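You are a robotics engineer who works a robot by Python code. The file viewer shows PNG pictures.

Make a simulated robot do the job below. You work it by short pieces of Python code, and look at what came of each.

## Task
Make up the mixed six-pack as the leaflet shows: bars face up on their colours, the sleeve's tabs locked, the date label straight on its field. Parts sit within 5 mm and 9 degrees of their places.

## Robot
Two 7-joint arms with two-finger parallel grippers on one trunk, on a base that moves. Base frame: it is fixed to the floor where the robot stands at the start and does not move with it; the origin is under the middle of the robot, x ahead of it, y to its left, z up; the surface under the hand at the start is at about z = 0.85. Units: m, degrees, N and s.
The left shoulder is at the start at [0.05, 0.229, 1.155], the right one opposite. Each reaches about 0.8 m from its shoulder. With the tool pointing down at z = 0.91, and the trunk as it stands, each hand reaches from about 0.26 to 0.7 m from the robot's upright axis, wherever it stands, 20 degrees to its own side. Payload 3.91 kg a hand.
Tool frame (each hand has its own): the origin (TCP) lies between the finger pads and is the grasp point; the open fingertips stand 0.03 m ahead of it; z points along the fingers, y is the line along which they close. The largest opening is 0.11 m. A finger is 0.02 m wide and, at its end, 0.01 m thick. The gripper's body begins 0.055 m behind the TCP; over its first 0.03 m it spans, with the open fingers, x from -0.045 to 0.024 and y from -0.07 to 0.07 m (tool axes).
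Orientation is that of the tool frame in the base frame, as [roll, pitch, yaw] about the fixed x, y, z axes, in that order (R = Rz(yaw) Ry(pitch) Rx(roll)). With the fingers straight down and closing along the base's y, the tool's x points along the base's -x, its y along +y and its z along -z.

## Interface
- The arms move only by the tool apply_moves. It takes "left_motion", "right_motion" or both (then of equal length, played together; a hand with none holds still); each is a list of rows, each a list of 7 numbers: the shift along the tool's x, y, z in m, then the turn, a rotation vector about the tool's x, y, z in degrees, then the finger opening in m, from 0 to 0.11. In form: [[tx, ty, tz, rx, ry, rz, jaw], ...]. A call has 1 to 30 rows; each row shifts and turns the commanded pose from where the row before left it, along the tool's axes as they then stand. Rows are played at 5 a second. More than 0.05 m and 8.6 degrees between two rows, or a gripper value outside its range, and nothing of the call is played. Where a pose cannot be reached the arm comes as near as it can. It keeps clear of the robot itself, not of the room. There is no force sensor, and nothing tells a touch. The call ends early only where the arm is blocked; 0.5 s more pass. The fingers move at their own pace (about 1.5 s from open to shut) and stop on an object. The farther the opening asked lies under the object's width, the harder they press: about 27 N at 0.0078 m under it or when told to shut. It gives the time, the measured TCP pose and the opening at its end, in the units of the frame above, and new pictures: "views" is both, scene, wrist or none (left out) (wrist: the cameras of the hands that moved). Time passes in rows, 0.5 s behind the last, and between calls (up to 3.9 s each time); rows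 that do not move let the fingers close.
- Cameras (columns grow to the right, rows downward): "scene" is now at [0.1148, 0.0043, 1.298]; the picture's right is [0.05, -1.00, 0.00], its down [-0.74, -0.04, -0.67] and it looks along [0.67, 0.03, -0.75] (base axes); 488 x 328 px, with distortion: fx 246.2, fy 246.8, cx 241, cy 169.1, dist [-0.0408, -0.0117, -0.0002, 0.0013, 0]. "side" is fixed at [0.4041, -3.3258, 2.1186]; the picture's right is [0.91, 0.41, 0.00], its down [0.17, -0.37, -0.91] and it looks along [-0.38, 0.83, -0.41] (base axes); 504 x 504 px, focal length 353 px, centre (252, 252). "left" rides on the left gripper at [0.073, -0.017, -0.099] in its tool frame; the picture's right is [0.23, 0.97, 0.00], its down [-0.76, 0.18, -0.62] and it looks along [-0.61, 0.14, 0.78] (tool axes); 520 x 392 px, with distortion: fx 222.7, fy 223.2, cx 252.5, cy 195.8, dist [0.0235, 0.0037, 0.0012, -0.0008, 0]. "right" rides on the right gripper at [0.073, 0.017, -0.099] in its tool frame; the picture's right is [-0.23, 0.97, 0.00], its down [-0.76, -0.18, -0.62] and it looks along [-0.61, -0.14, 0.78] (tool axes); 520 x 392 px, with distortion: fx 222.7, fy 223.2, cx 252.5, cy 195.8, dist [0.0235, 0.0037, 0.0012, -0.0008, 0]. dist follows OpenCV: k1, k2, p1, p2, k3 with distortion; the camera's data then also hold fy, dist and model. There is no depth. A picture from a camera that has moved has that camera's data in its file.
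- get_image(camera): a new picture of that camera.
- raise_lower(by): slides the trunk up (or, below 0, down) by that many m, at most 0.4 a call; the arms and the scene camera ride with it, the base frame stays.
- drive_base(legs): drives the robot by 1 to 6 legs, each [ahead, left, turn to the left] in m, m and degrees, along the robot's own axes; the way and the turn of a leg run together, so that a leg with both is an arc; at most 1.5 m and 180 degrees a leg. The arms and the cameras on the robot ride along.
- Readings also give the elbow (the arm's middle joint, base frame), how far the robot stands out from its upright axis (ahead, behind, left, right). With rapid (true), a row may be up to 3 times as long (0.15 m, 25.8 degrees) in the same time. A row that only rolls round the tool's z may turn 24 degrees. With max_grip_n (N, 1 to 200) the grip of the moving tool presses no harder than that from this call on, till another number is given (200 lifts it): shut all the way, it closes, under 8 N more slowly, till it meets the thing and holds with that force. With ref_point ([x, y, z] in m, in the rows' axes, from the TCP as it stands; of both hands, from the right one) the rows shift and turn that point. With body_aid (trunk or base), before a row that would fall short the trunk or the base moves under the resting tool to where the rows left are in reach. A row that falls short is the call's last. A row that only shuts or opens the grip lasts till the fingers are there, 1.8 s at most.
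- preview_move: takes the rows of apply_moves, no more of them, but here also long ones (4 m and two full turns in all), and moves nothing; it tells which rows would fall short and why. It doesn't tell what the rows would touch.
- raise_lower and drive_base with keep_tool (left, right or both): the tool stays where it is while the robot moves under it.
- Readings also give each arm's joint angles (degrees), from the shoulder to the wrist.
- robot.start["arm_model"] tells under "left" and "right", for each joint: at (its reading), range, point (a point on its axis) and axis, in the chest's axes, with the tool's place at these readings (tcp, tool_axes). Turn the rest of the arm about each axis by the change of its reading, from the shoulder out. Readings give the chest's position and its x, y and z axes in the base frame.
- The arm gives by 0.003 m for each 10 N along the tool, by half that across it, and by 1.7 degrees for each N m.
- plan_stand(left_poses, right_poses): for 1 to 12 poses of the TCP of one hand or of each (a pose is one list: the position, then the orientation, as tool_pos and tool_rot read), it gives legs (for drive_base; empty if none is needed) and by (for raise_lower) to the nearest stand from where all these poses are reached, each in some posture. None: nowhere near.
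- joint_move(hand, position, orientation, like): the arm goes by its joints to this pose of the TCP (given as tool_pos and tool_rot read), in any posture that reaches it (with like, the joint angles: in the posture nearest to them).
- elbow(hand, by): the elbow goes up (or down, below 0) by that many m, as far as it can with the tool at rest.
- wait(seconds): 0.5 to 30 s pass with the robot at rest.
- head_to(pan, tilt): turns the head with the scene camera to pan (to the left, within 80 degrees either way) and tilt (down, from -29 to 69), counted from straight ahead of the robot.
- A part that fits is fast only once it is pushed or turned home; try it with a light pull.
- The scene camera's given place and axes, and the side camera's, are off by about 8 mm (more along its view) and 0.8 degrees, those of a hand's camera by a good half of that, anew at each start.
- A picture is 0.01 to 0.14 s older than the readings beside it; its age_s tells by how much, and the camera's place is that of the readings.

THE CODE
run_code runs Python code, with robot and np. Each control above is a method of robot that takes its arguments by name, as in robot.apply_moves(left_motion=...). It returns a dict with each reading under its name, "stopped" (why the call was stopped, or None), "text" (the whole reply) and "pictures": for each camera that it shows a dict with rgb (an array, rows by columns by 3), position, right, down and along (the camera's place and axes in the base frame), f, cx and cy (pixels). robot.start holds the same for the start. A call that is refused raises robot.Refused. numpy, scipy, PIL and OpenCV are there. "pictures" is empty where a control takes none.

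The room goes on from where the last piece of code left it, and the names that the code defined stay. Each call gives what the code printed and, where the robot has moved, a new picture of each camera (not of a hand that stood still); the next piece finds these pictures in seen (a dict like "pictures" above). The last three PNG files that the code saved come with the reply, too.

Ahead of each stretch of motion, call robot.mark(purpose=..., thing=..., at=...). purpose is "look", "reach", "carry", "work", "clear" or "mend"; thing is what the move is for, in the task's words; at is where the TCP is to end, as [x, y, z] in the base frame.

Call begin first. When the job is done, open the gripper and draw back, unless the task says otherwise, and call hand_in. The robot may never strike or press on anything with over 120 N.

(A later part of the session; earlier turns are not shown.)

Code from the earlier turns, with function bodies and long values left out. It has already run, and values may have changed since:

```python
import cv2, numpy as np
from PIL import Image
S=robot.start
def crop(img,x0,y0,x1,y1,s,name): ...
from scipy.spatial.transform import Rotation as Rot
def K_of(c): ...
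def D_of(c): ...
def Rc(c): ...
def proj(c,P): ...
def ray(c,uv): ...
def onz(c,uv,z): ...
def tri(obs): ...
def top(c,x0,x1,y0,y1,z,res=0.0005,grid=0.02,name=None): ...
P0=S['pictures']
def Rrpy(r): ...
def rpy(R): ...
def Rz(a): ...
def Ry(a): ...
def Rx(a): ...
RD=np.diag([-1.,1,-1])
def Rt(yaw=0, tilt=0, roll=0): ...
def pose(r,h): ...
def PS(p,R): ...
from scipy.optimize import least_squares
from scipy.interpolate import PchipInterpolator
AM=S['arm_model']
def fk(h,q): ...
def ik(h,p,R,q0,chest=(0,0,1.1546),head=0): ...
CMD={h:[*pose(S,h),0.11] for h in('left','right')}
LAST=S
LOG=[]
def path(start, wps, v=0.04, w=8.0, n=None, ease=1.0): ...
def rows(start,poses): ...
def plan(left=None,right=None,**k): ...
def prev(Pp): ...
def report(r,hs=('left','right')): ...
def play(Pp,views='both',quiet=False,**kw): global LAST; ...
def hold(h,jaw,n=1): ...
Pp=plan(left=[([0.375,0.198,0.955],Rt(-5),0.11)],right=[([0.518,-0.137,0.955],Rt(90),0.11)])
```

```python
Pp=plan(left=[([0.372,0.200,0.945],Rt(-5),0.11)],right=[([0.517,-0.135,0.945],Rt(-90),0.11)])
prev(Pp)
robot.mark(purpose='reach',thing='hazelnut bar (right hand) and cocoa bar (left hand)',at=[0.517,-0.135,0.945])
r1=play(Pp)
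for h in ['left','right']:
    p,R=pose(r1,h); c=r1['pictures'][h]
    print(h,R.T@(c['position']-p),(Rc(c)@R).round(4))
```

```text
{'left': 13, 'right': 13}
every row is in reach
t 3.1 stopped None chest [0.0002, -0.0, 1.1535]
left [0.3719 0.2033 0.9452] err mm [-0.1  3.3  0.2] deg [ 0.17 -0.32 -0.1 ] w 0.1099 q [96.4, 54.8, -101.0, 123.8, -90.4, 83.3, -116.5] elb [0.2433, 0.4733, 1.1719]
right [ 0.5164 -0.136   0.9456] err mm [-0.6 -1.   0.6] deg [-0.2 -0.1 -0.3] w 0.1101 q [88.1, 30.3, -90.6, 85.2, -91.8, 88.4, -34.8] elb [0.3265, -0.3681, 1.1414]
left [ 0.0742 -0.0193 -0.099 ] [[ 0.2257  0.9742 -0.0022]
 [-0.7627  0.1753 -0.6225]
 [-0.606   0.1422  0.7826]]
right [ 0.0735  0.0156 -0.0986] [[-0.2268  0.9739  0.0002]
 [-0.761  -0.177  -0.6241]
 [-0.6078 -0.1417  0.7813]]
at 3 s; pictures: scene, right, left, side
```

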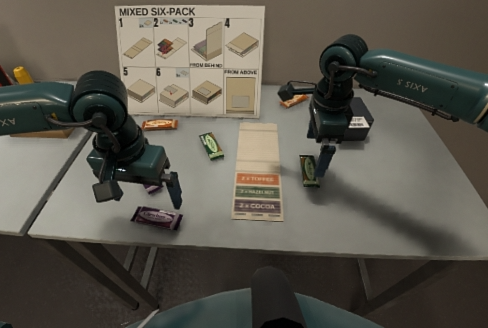

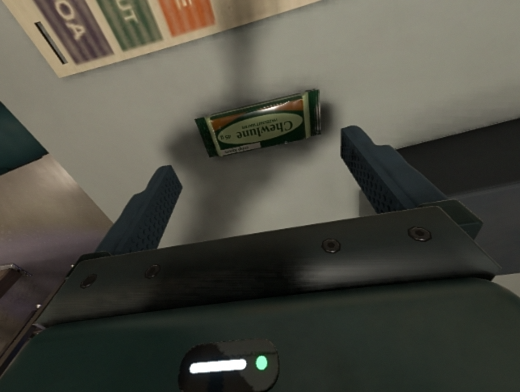

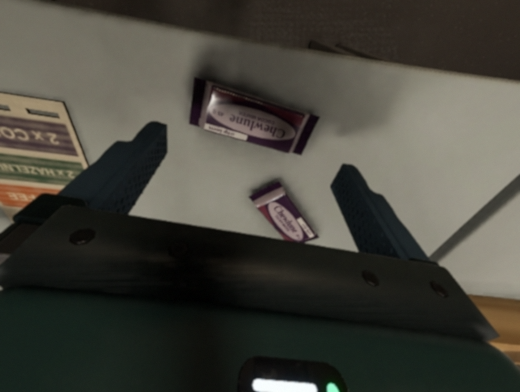

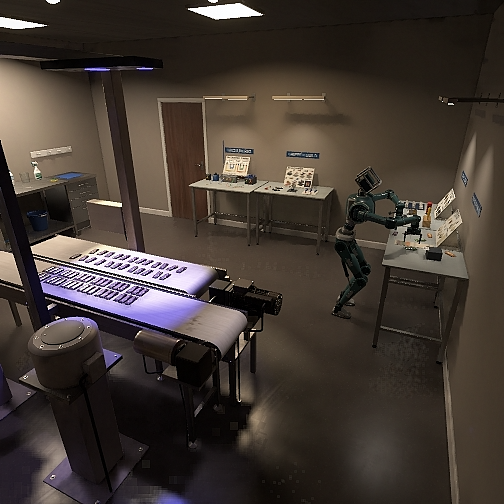

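```python
P1=r1['pictures']
def zoom(c,x0,y0,x1,y1,s,name=None,g=0.7,step=10,pts=None):
    im=c['rgb'] if isinstance(c,dict) else c
    z=cv2.resize(im[y0:y1,x0:x1],None,fx=s,fy=s,interpolation=cv2.INTER_CUBIC)
    z=(255*(z/255.)**g).astype(np.uint8)
    for x in range(int(np.ceil(x0/step)*step),x1,step):
        u=int((x-x0+0.5)*s); cv2.line(z,(u,0),(u,6),(255,255,0),1); cv2.putText(z,str(x),(u-12,18),0,0.38,(255,255,0),1)
    for y in range(int(np.ceil(y0/step)*step),y1,step):
        u=int((y-y0+0.5)*s); cv2.line(z,(0,u),(6,u),(255,255,0),1); cv2.putText(z,str(y),(8,u+4),0,0.38,(255,255,0),1)
    if pts is not None:
        for p in np.atleast_2d(pts):
            u=((p-[x0,y0]+0.5)*s-0.5)
            if abs(u).max()<1e4: cv2.drawMarker(z,tuple(int(round(a)) for a in u),(255,0,0),cv2.MARKER_CROSS,9,1)
    if name: Image.fromarray(z).save(name)
    return z
def Z(x0,y0,s): return lambda u,v: np.array([(u+0.5)/s-0.5+x0,(v+0.5)/s-0.5+y0])
zoom(P1['right'],180,70,340,175,8,'a.png')
zoom(P1['left'],180,60,340,250,6,'b.png')
zoom(P1['right'],10,0,250,90,6,'c.png');
```

```text
at 3 s; pictures: a.png, b.png, c.png
```

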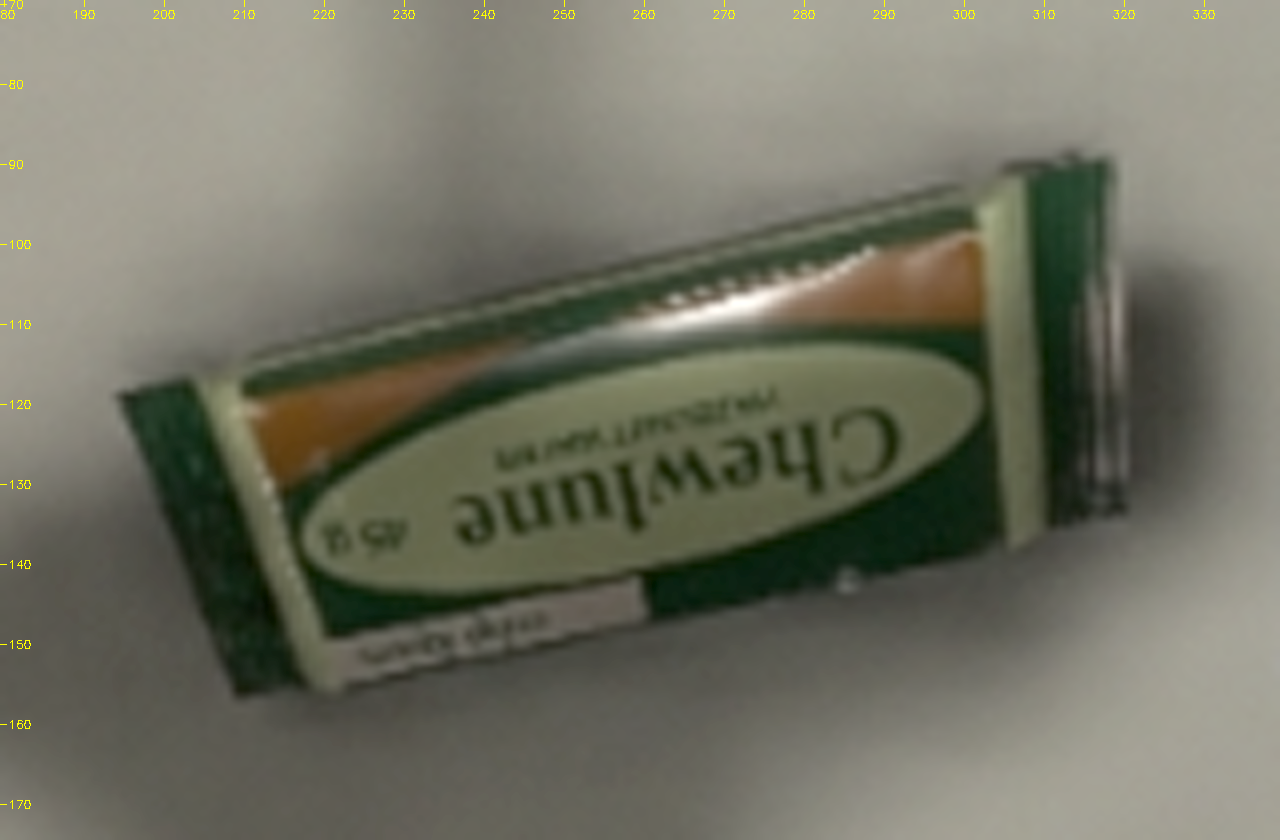

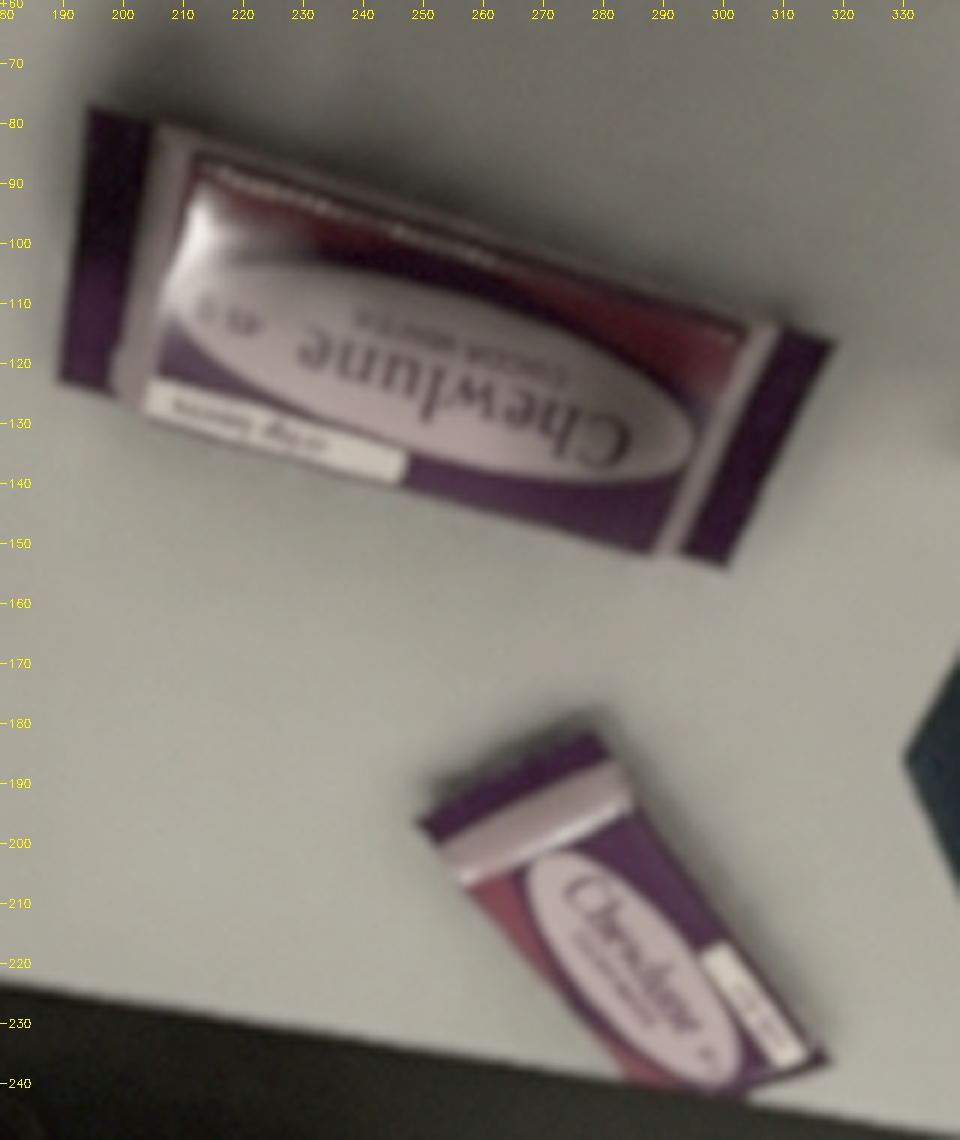

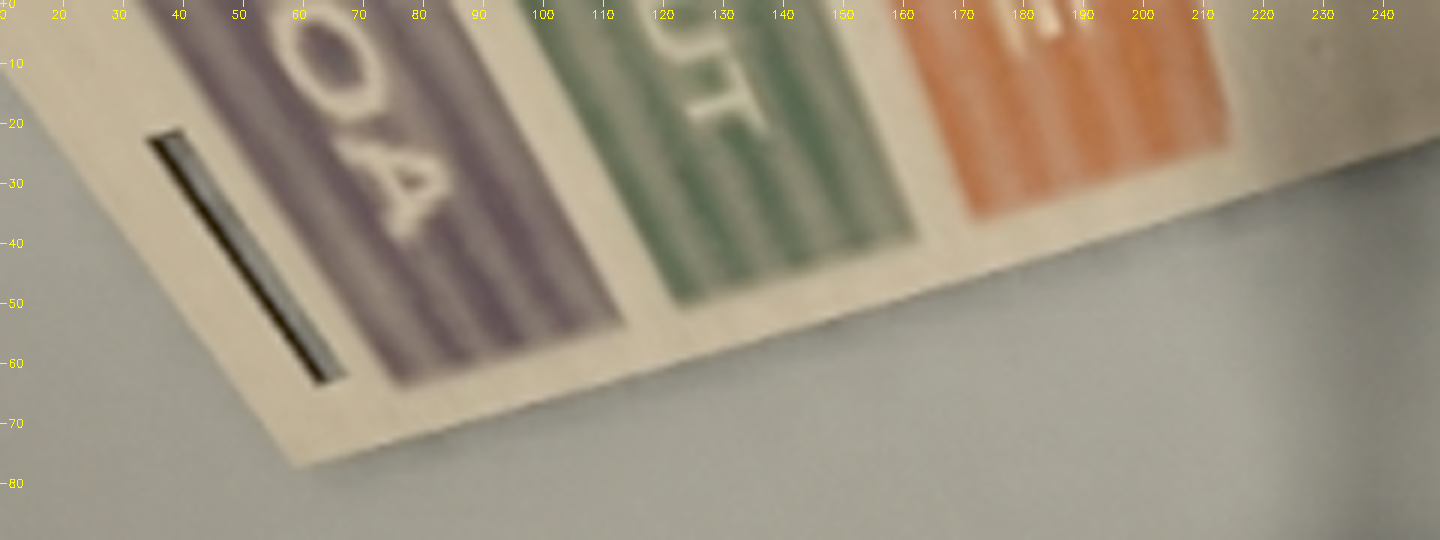

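```python
zoom(P1['left'],0,80,110,225,8,'a.png')
zoom(P0['right'],230,75,360,210,8,'b.png')
zoom(P0['scene'],220,115,335,230,9,'c.png');
```

```text
at 3 s; pictures: a.png, b.png, c.png
```

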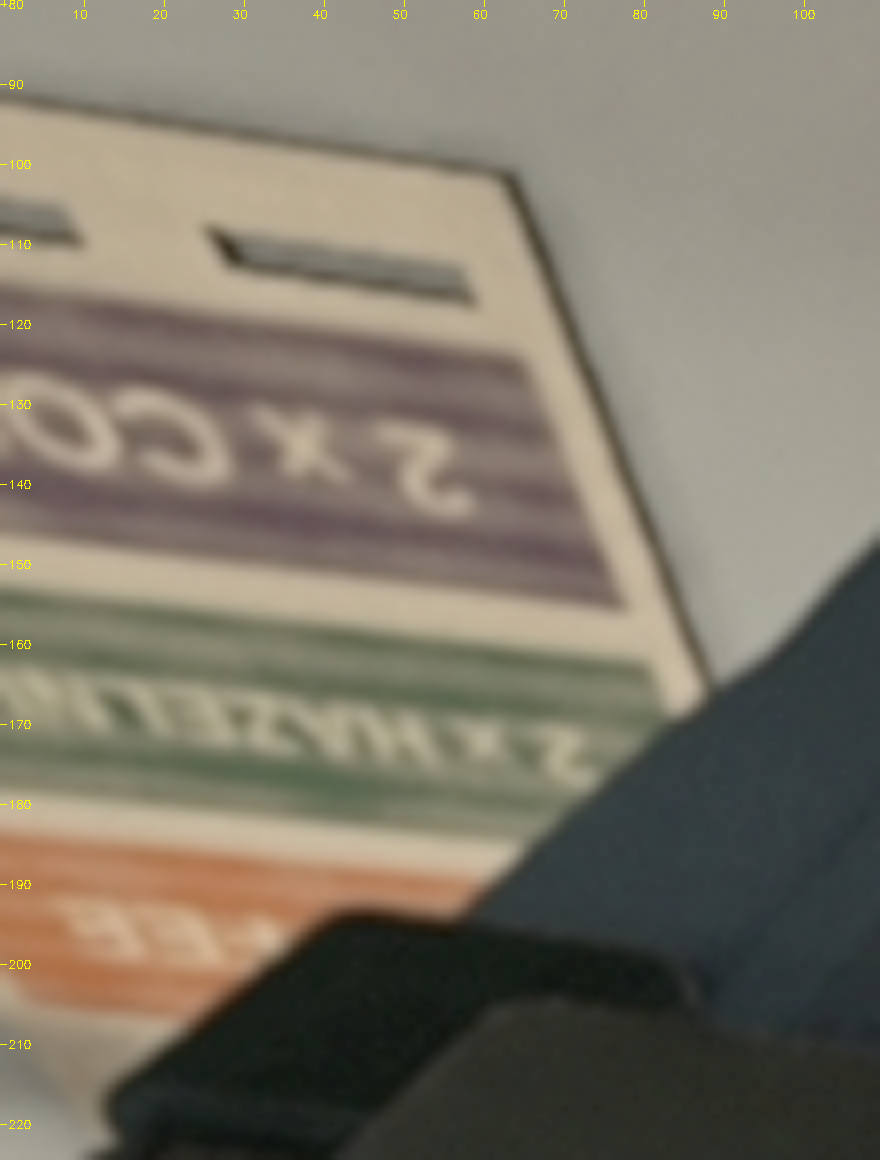

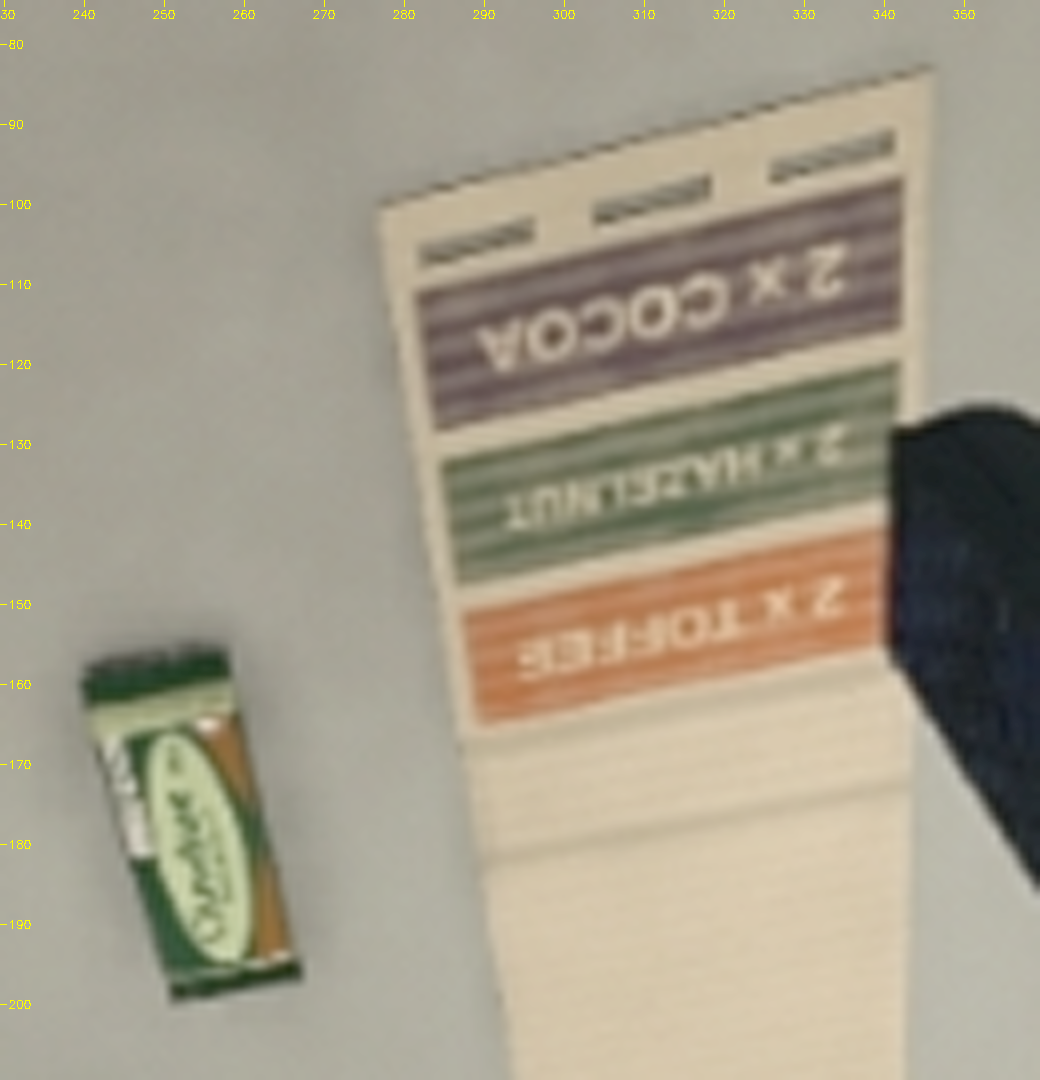

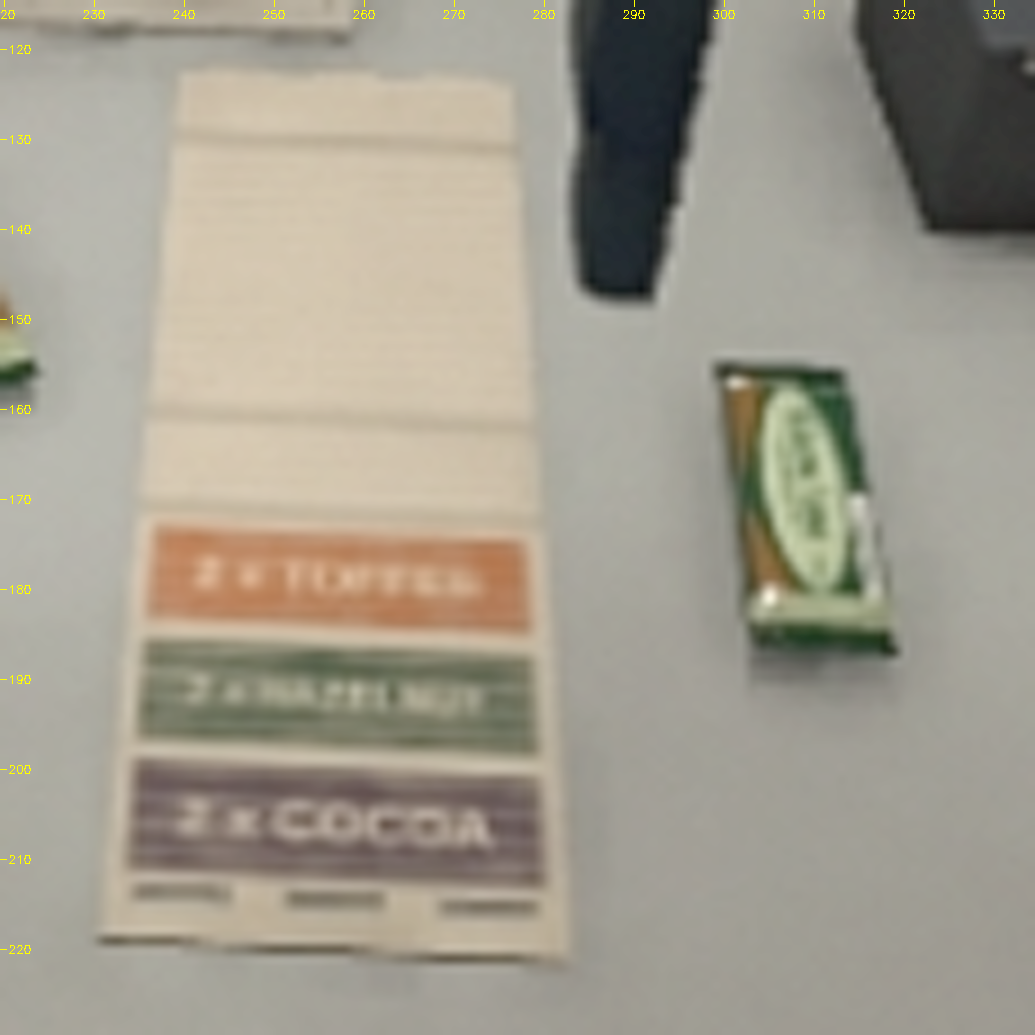

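```python
zoom(P0['right'],410,15,520,145,8,'a.png')
zoom(P0['scene'],120,110,235,240,8,'b.png')
zoom(P0['left'],0,0,270,175,5,'c.png');
```

```text
at 3 s; pictures: a.png, b.png, c.png
```

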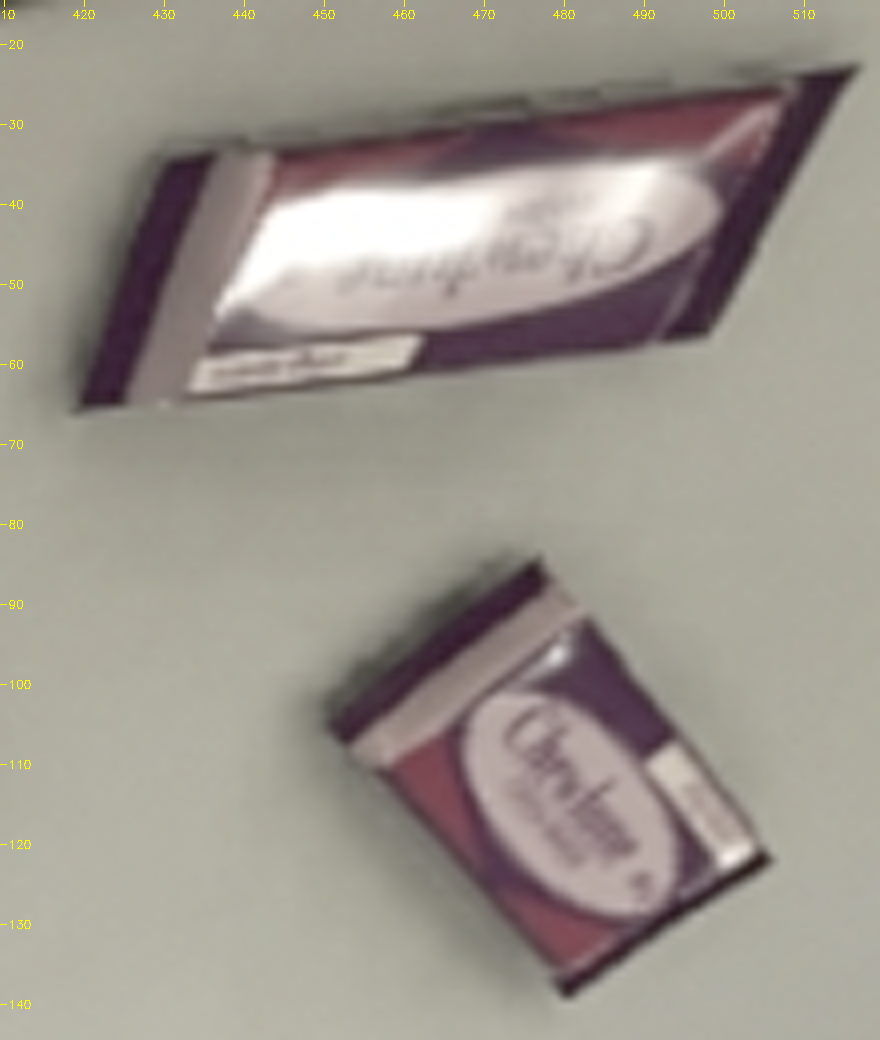

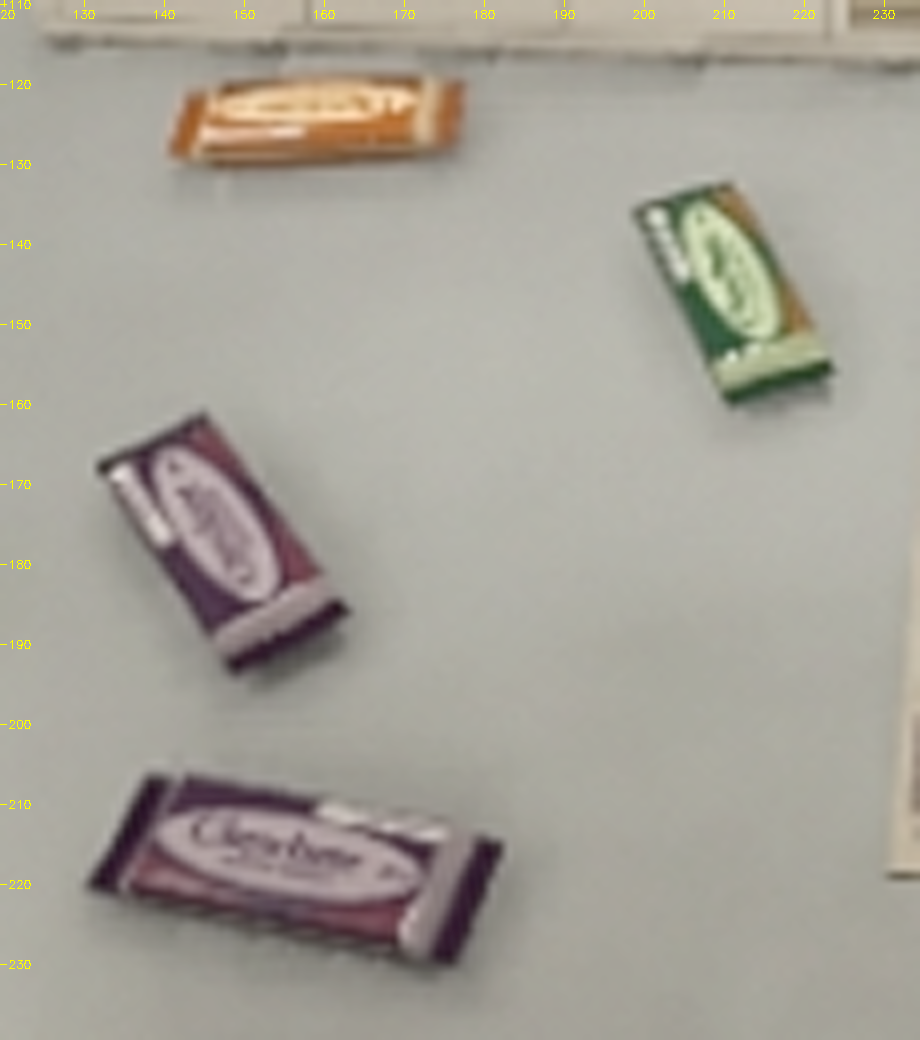

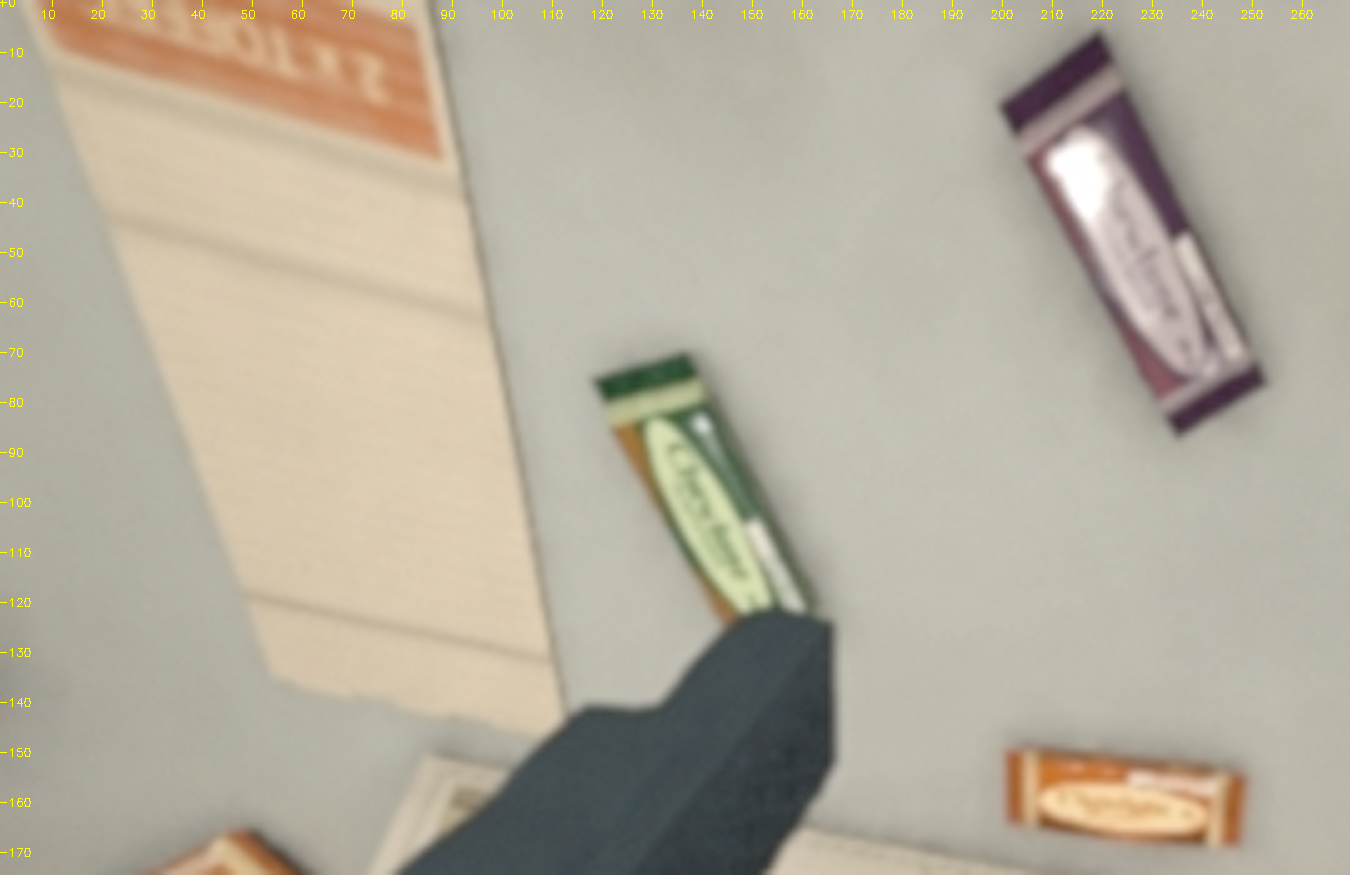

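```python
MNT={'left':(np.array([0.073,-0.0172,-0.099]),None),'right':(np.array([0.073,0.0172,-0.099]),None)}
def ortho(M):
    u,_,vt=np.linalg.svd(M); return u@vt
Ml=ortho(np.mean([Rc(r['pictures']['left'])@pose(r,'left')[1] for r in(S,r1)]+[np.diag([-1,1,1])@Rc(r['pictures']['right'])@pose(r,'right')[1]@np.diag([1,-1,1]) for r in(S,r1)],0))
MNT={'left':(MNT['left'][0],Ml),'right':(MNT['right'][0],np.diag([-1,1,1])@Ml@np.diag([1,-1,1]))}
def toolpose(r,h):
    p,R=pose(r,h)
    if h in r['pictures']:
        c=r['pictures'][h]; R2=Rc(c).T@MNT[h][1]; R=ortho(R+R2); p=(p+c['position']-R@MNT[h][0])/2
    return p,R
PAR={}; PRI={}
def addp(n,v,s): PAR[n]=np.atleast_1d(np.array(v,float)); PRI[n]=(PAR[n].copy(),np.ones(len(PAR[n]))*np.array(s,float))
for h in('left','right'): addp('m_'+h,np.zeros(6),[.003]*3+[.4]*3)
addp('m_scene',np.zeros(6),[.005,.005,.008,.6,.6,.6])
VIEWS={}
def addview(n,r,cam):
    c=r['pictures'][cam]; VIEWS[n]=dict(c=c,cam=cam,tp=toolpose(r,cam) if cam in MNT else None,w=r.get(cam+'_width'))
    addp('v_'+n,np.zeros(6),[.0006]*3+[.08]*3)
def rv(d): return cv2.Rodrigues(np.radians(np.array(d,float)))[0]
def vtool(n,P=PAR):
    V=VIEWS[n]; d=P['v_'+n]; return V['tp'][0]+d[:3],rv(d[3:])@V['tp'][1]
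def cam(n,P=PAR):
    V=VIEWS[n]; c=dict(V['c']); m=P['m_'+V['cam']]
    if V['tp'] is not None:
        p,R=vtool(n,P); C=MNT[V['cam']][1]@R.T; pos=p+R@MNT[V['cam']][0]
    else:
        d=P['v_'+n]; C=Rc(c)@rv(d[3:]).T; pos=c['position']+d[:3]
    c['position']=pos+C.T@m[:3]; C=rv(m[3:])@C; c['right'],c['down'],c['along']=C
    return c
addp('zs',0.852,0.02); addp('sl0',[0.45,-0.01,0],[.05,.05,10])
addp('sg',[0.049,0.016,0.038,0.054,0.072,0.058,0.094,0.215,0.248],0.01) # fl fw pitch hw un u1 u2 u3 u4
addp('bg',[0.05,0.018,0.006],[.01,.005,.005]); addp('fg',[0.0095,0.0552,0.03],[.0005,.0004,.0004])
for n,v in dict(cA=[0.371,0.2,85],cB=[0.472,0.25,40],hA=[0.59,0.11,25],hB=[0.518,-0.136,0],tA=[0.672,0.275,93],tB=[0.812,-0.125,130]).items(): addp(n,v,[.05,.05,20])
def R2(a): a=np.radians(a); return np.array([[np.cos(a),-np.sin(a)],[np.sin(a),np.cos(a)]])
def slpt(k,uv,P=PAR,dz=0):
    uv=np.atleast_2d(uv); return np.c_[uv@R2(P[k][2]).T+P[k][:2],np.full(len(uv),P['zs'][0]+dz)]
BARZ={}
def model(k,vn,P=PAR):
    if k.startswith('sl'):
        fl,fw,pt,hw,un,u1,u2,u3,u4=P['sg']
        return slpt(k,[[i*pt+a*fw,b*fl] for i in(-1,0,1) for a in(-1,1) for b in(-1,1)]+[[u,b*hw] for u in(-un,u1,u2,u3) for b in(-1,1)],P)
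    if k=='fing':
        p,R=vtool(vn,P); x,y,z=P['fg']; y=y+(VIEWS[vn]['w']-0.11)/2*(VIEWS[vn]['w']<0.109); return p+np.array([[a*x,b*y,z] for a in(-1,1) for b in(-1,1)])@R.T
    if k.startswith('pt'): return P[k].reshape(-1,3)
    L,W,zf=P['bg']; q=np.array([[a*L,b*W] for a in(-1,1) for b in(-1,1)])@R2(P[k][2]).T+P[k][:2]
    return np.c_[q,np.full(4,P['zs'][0]+zf+BARZ.get(k,0)+(P[k][3] if len(P[k])>3 else 0))]
OBS=[]
def obs(vn,k,zf,pts,s=0.5,idx=None):
    for i,p in enumerate(pts): OBS.append([vn,k,zf(*p) if zf else np.array(p,float),None if idx is None else idx[i],s])
def solve(free=None,verbose=True):
    from scipy.sparse import lil_matrix
    ks=[k for k in PAR if free is None or k in free]; off=np.cumsum([0]+[len(PAR[k]) for k in ks])
    for o in OBS:
        if o[3] is None: o[3]=int(np.argmin(np.linalg.norm(proj(cam(o[0]),model(o[1],o[0]))-o[2],axis=1)))
    G={}
    for o in OBS:
        if free is None or o[1] in free or 'v_'+o[0] in free: G.setdefault((o[0],o[1]),[]).append(o)
    sc=np.concatenate([PRI[k][1] for k in ks]); mu=np.concatenate([PRI[k][0] for k in ks])
    def unp(x):
        P=dict(PAR); y=mu+x*sc
        for i,k in enumerate(ks): P[k]=y[off[i]:off[i+1]]
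        return P
    def f(x):
        P=unp(x); cs={v:cam(v,P) for v in {g[0] for g in G}}; r=[]
        for (v,k),os in G.items():
            r.append(((proj(cs[v],model(k,v,P)[[o[3] for o in os]])-[o[2] for o in os])/np.array([o[4] for o in os])[:,None]).ravel())
        return np.concatenate(r+[x])
    x0=(np.concatenate([PAR[k] for k in ks])-mu)/sc
    s=least_squares(f,x0,method='lm',diff_step=None,max_nfev=len(x0)*12+50)
    PAR.update({k:v.copy() for k,v in unp(s.x).items()})
    sd=np.sqrt(np.diag(np.linalg.inv(s.jac.T@s.jac)))*sc
    for (v,k),os in G.items():
        e=proj(cam(v),model(k,v)[[o[3] for o in os]])-[o[2] for o in os]
        if verbose and abs(e).max()>1.0: print('res',v,k,[o[3] for o in os],e.round(1).tolist())
    print('chi2',2*s.cost,'n',len(s.fun)-len(x0))
    for i,k in enumerate(ks):
        if verbose and not k.startswith('v_'): print(k,PAR[k],'+-',sd[off[i]:off[i+1]])
addview('s0',S,'scene');addview('l0',S,'left');addview('r0',S,'right');addview('l1',r1,'left');addview('r1',r1,'right')
z=Z(180,70,8); obs('r1','hB',z,[(117,394),(236,700),(1113,154),(1130,514)])
z=Z(180,60,6); obs('l1','cA',z,[(88,103),(56,381),(838,342),(728,571)]); obs('l1','cB',z,[(414,822),(596,731),(833,1062)])
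z=Z(10,0,6); obs('r1','sl0',z,[(297,468),(399,391),(628,325),(679,311),(921,239),(972,224),(1233,148)],idx=[12,0,2,4,6,8,10])
z=Z(0,80,8); obs('l1','sl0',z,[(503,180),(526,356),(629,612),(650,664)],idx=[13,1,3,5])
z=Z(230,75,8); obs('r0','sl0',z,[(376,212),(935,68),(415,293),(905,175),(435,433),(901,331),(440,462),(899,361),(458,587),(461,612),(477,726),(483,866),(911,785)],idx=[12,13,0,1,2,3,4,5,6,8,10,16,17])
obs('r0','hB',z,[(81,668),(229,648),(172,1003),(303,978)])
z=Z(220,115,9); obs('s0','sl0',z,[(574,958),(98,934),(547,889),(126,869),(542,775),(134,757),(539,757),(137,739),(534,654),(144,638),(532,634),(146,618),(528,540),(153,525),(537,429),(146,411),(519,152),(173,138)],idx=[12,13,0,1,2,3,4,5,6,7,8,9,10,11,16,17,18,19],s=0.4)
obs('s0','hB',z,[(713,362),(845,370),(752,648),(899,656)])
z=Z(410,15,8); obs('r0','cA',z,[(166,158),(76,411),(861,63),(709,337)],s=0.7); obs('r0','cB',z,[(540,556),(326,728),(774,860),(566,1000)],s=0.7)
z=Z(120,110,8); obs('s0','cA',z,[(149,773),(86,888),(504,841),(456,966)]); obs('s0','cB',z,[(95,466),(205,411),(231,676),(352,611)]); obs('s0','hA',z,[(632,205),(731,181),(728,408),(836,373)]); obs('s0','tA',z,[(188,92),(167,156),(467,82),(460,146)],s=0.7)
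z=Z(0,0,5); obs('l0','cB',z,[(1101,31),(999,105),(1268,381),(1177,437)]); obs('l0','hA',z,[(592,379),(689,351)]); obs('l0','tA',z,[(1006,749),(1007,824),(1247,775),(1241,846)])
obs('l0','sl0',z,[(57,52),(446,163),(105,213),(487,324),(245,594),(552,662)],idx=[10,11,16,17,18,19],s=0.7)
z=Z(50,100,4); obs('r0','fing',z,[(484,261),(530,351),(1167,114),(1166,227)]); obs('l0','fing',z,[(466,98),(466,213),(1170,257),(1124,345)],idx=[2,0,3,1])
solve()
```

```text
res r0 hB [0, 1, 2, 3] [[-0.2, 1.3], [0.0, 0.1], [0.2, -0.2], [0.2, 0.1]]
chi2 79.54815551137663 n 218
m_left [-0.0009  0.0014  0.0041  0.3921  0.3886  0.3052] +- [0.0005 0.0005 0.0009 0.1667 0.1488 0.0974]
m_right [-0.0006  0.0017 -0.0002 -0.107   0.2852  0.0181] +- [0.0004 0.0005 0.0009 0.1532 0.1245 0.103 ]
m_scene [-0.0052 -0.0048 -0.0068  0.031  -0.0007  0.2481] +- [0.002  0.0021 0.0014 0.2054 0.1966 0.1381]
zs [0.8517] +- [0.001]
sl0 [ 0.4519 -0.0108 -0.1356] +- [0.0005 0.0005 0.1338]
sg [0.0503 0.0159 0.0384 0.055  0.0728 0.058  0.0963 0.2179 0.248 ] +- [0.0002 0.0001 0.0002 0.0002 0.0003 0.01   0.0006 0.001  0.01  ]
bg [0.0515 0.0184 0.0051] +- [0.0002 0.0001 0.0005]
fg [0.0094 0.0558 0.03  ] +- [0.0001 0.0003 0.0004]
cA [ 0.3687  0.1992 81.5163] +- [0.0006 0.0005 0.2093]
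cB [ 0.4774  0.2536 41.4277] +- [0.0008 0.0006 0.2436]
hA [ 0.5947  0.1152 26.4781] +- [0.0009 0.0008 0.5969]
hB [ 0.5197 -0.1355 -0.6711] +- [0.0006 0.0006 0.2309]
tA [ 0.676   0.2777 96.7942] +- [0.0013 0.0009 0.6031]
tB [  0.812  -0.125 130.   ] +- [ 0.05  0.05 20.  ]
at 3 s; pictures: none, as the robot has not moved
```

```python
def sync(h,vn):
    p,R=vtool(vn); print(h,'sync mm',((p-CMD[h][0])*1000).round(1),np.degrees(Rot.from_matrix(R@CMD[h][1].T).as_rotvec()).round(2)); CMD[h]=[p,R,CMD[h][2]]
sync('left','l1'); sync('right','r1')
ZG=0.883
gl=np.r_[PAR['cA'][:2],ZG]; gr=np.r_[PAR['hB'][:2],ZG]; yl=PAR['cA'][2]-90; yr=PAR['hB'][2]-90
Pp=plan(left=[(gl+[0,0,0.025],Rt(yl),0.11,0.025),(gl,Rt(yl),0.11,0.012)],right=[(gr+[0,0,0.025],Rt(yr),0.11,0.025),(gr,Rt(yr),0.11,0.012)])
robot.mark(purpose='reach',thing='hazelnut bar (right hand) and cocoa bar (left hand)',at=list(map(float,gr)))
r2=play(Pp)
addview('l2',r2,'left');addview('r2',r2,'right')
zoom(cam('r2'),130,80,400,240,5,'a.png',pts=proj(cam('r2'),model('hB','r2')),step=20)
zoom(cam('l2'),130,80,400,240,5,'b.png',pts=proj(cam('l2'),model('cA','l2')),step=20);
```

```text
left sync mm [-1.1  1.2  0.5] [ 0.17 -0.29 -0.09]
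right sync mm [-1.3 -0.2 -0.4] [-0.23 -0.11 -0.32]
t 4.5 stopped None chest [0.0003, -0.0001, 1.1535]
left [0.3705 0.2005 0.8817] err mm [ 1.8  1.3 -1.3] deg [-0.27  0.24  0.18] w 0.1099 q [88.4, 53.4, -104.9, 121.7, -99.2, 76.6, -118.9] elb [0.2512, 0.4674, 1.1448]
right [ 0.5191 -0.1363  0.8831] err mm [-0.6 -0.8  0.1] deg [-0.   -0.    0.07] w 0.1101 q [82.2, 29.2, -93.0, 82.2, -95.8, 82.4, -35.9] elb [0.3269, -0.3634, 1.1176]
at 4 s; pictures: scene, right, left, side, a.png, b.png
```

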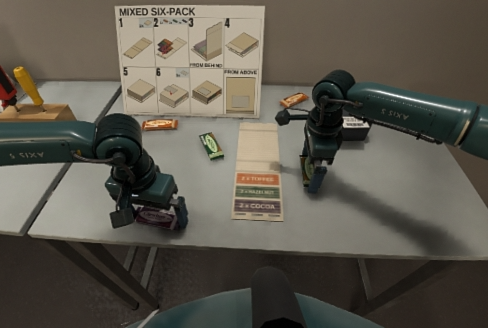

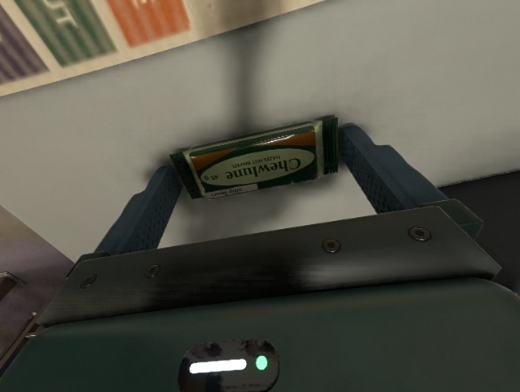

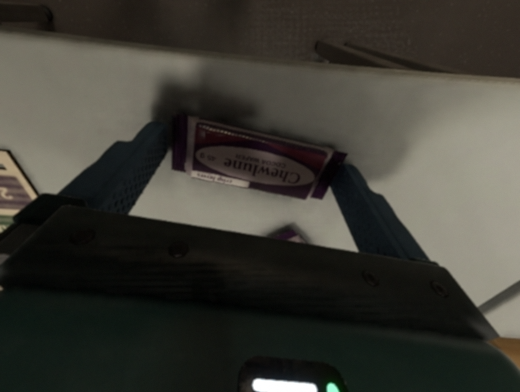

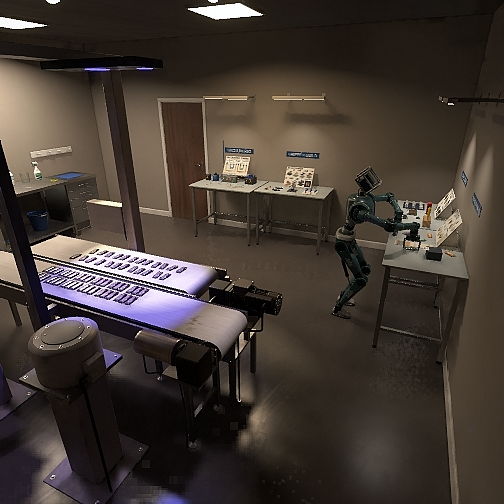

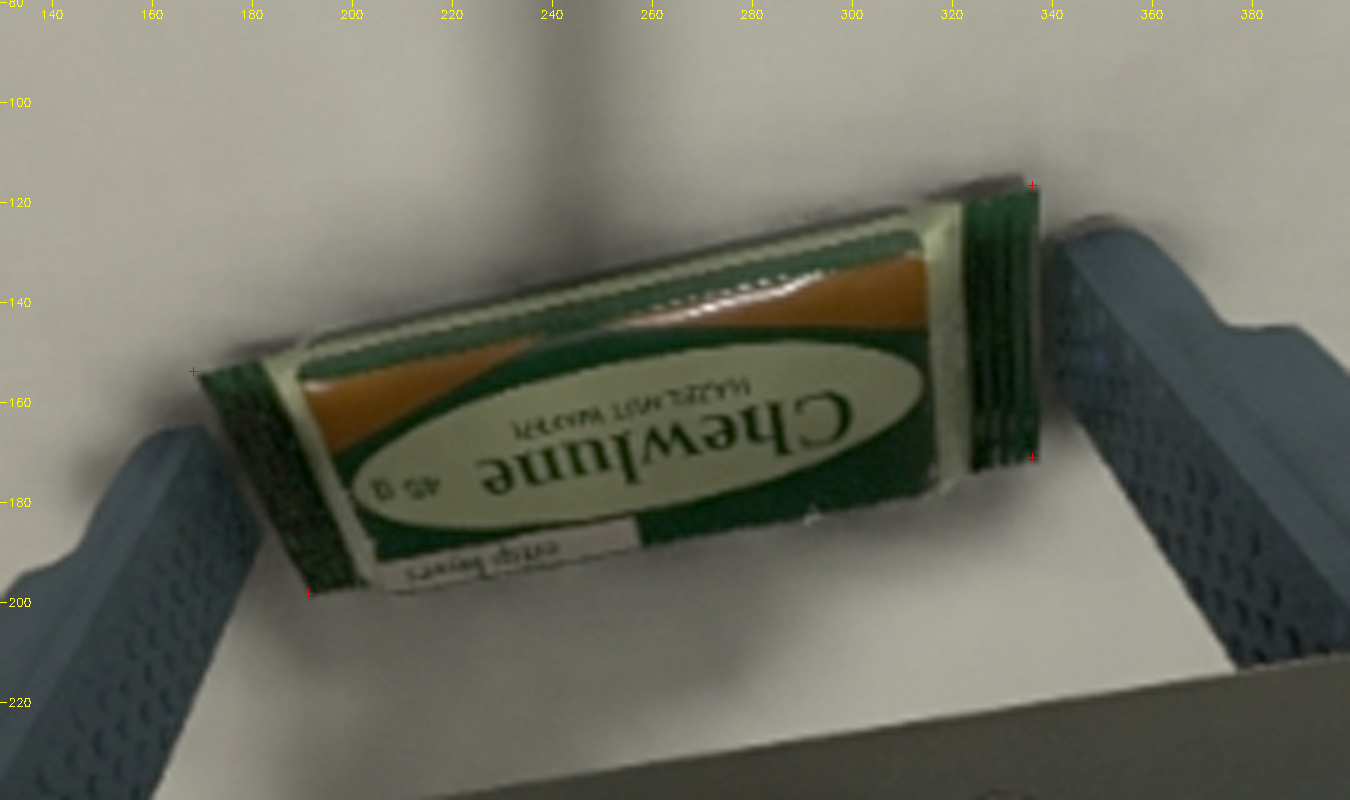

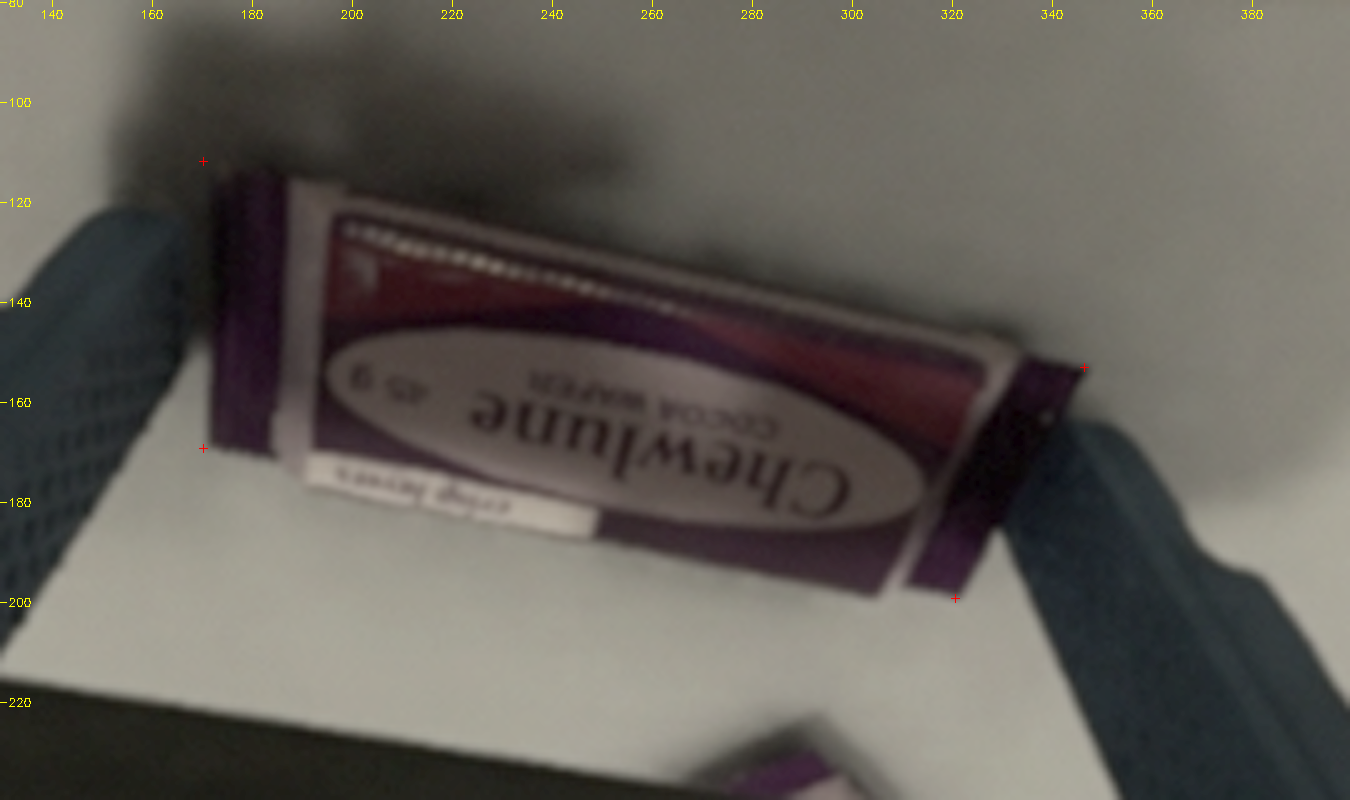

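```python
z=Z(130,80,5); obs('r2','hB',z,[(196,373),(310,597),(1040,188),(1040,461)]); obs('l2','cA',z,[(209,447),(1087,369),(960,596)])
solve()
robot.mark(purpose='reach',thing='hazelnut bar (right hand) and cocoa bar (left hand)',at=list(map(float,gr)))
r3=play({**hold('left',0.0),**hold('right',0.0)},max_grip_n=10)
print(r3['text'])
```

```text
res r0 hB [0, 1, 2, 3] [[-0.2, 1.3], [0.0, 0.1], [0.2, -0.2], [0.2, 0.2]]
chi2 84.72128024342715 n 232
m_left [-0.001   0.0014  0.004   0.4381  0.3737  0.2966] +- [0.0004 0.0005 0.0008 0.1545 0.1434 0.0941]
m_right [-0.0007  0.0017 -0.0001 -0.1103  0.2651  0.0044] +- [0.0004 0.0005 0.0008 0.1449 0.1195 0.0991]
m_scene [-0.0052 -0.0049 -0.007   0.0288 -0.0001  0.2408] +- [0.002  0.0021 0.0013 0.2049 0.1947 0.1357]
zs [0.8516] +- [0.0009]
sl0 [ 0.4521 -0.0108 -0.1371] +- [0.0004 0.0004 0.1286]
sg [0.0504 0.0159 0.0384 0.0551 0.0729 0.058  0.0963 0.2181 0.248 ] +- [0.0002 0.0001 0.0002 0.0002 0.0003 0.01   0.0006 0.001  0.01  ]
bg [0.0516 0.0184 0.0052] +- [0.0002 0.0001 0.0005]
fg [0.0094 0.0558 0.03  ] +- [0.0001 0.0003 0.0004]
cA [ 0.3688  0.1994 81.4986] +- [0.0005 0.0004 0.1769]
cB [ 0.4776  0.2538 41.4277] +- [0.0007 0.0005 0.2416]
hA [ 0.595   0.1153 26.463 ] +- [0.0008 0.0007 0.5958]
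hB [ 0.52   -0.1356 -0.7278] +- [0.0004 0.0005 0.178 ]
tA [ 0.6763  0.2779 96.7834] +- [0.0012 0.0008 0.6025]
tB [  0.812  -0.125 130.   ] +- [ 0.05  0.05 20.  ]
t 5.8 stopped None chest [0.0003, -0.0001, 1.1535]
left [0.3705 0.2006 0.8816] err mm [ 1.8  1.4 -1.4] deg [-0.27  0.24  0.18] w 0.1031 q [88.4, 53.4, -104.9, 121.7, -99.2, 76.6, -118.9] elb [0.2512, 0.4674, 1.1448]
right [ 0.5191 -0.1362  0.8831] err mm [-0.6 -0.7  0.1] deg [-0.   -0.    0.07] w 0.1033 q [82.2, 29.2, -93.0, 82.2, -95.8, 82.4, -35.9] elb [0.3269, -0.3634, 1.1176]
clock: 5.8
left_tool_pos: [0.3705, 0.2006, 0.8816]
left_tool_rot: [-179.7, -0.2, 171.7]
left_width: 0.1031
left_joint angles: [88.4, 53.4, -104.9, 121.7, -99.2, 76.6, -118.9]
left_elbow: [0.2512, 0.4674, 1.1448]
right_tool_pos: [0.5191, -0.1362, 0.8831]
right_tool_rot: [180.0, 0.0, 89.4]
right_width: 0.1033
right_joint angles: [82.2, 29.2, -93.0, 82.2, -95.8, 82.4, -35.9]
right_elbow: [0.3269, -0.3634, 1.1176]
left joints allow a turn about the tool's z of: [50.0, -290.0]
right joints allow a turn about the tool's z of: [210.0, -130.0]
trunk travel left (down, up): [-0.375, 0.128]
robot x, y, heading: [-0.0016, -0.0017, 0.0]
stands out: [0.587, 0.295, 0.531, 0.426]
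chest position: [0.0003, -0.0001, 1.1535]
chest axes: [[1.0, 0.0, 0.0], [0.0, 1.0, 0.0], [0.0, 0.0, 1.0]]
head pan, tilt: [2.9, 48.2]
at 6 s; pictures: scene, right, left, side
```

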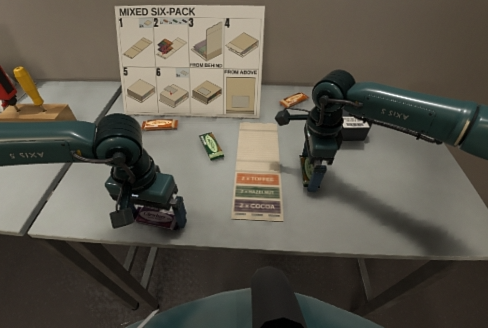

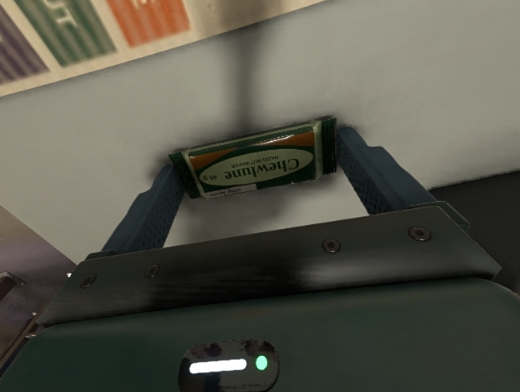

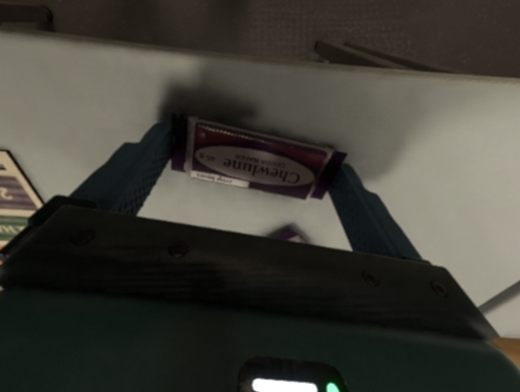

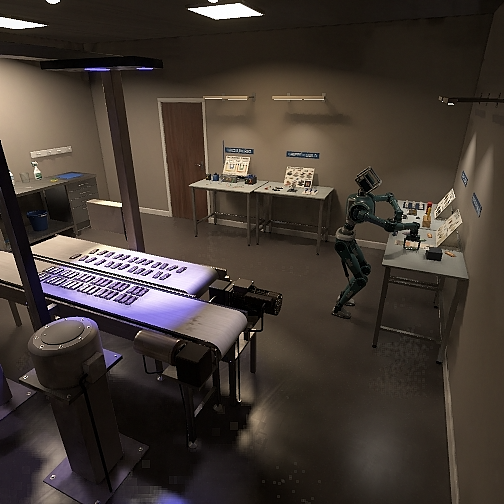

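```python
def fld(i,k='sl0',du=0): return slpt(k,[i*PAR['sg'][2]+du,0])[0][:2]
def intool(vn,k):
    p,R=vtool(vn); b=np.r_[PAR[k][:2],PAR['zs'][0]+PAR['bg'][2]]; return R.T@(b-p)
print(intool('r2','hB'),intool('l2','cA'))
t=np.r_[fld(0),0.905]; ys=PAR['sl0'][2]
Pp=plan(right=[(CMD['right'][0]+[-0.002,0.004,0.025],Rt(yr-3),0,0.02),((CMD['right'][0]+t)/2+[0,0,0.035],Rt(-135),0),(t,Rt(ys-180),0)])
prev(Pp)
robot.mark(purpose='carry',thing='hazelnut bar',at=list(map(float,t)))
r4=play(Pp)
addview('r4',r4,'right')
zoom(cam('r4'),100,0,420,250,4,'a.png',pts=proj(cam('r4'),model('sl0','r4')),step=20);
```

```text
[0.0003 0.0006 0.0261] [0.0009 0.0002 0.0246]
{'right': 14}
every row is in reach
t 9.0 stopped None chest [0.0003, 0.001, 1.1524]
right [ 0.452  -0.0115  0.9074] err mm [-0.1 -0.7  2.4] deg [-0.1   0.1   0.14] w 0.1033 q [83.3, 15.6, -91.6, 89.4, -96.3, 86.7, 74.1] elb [0.3522, -0.2911, 1.1168]
at 9 s; pictures: scene, right, side, a.png
```

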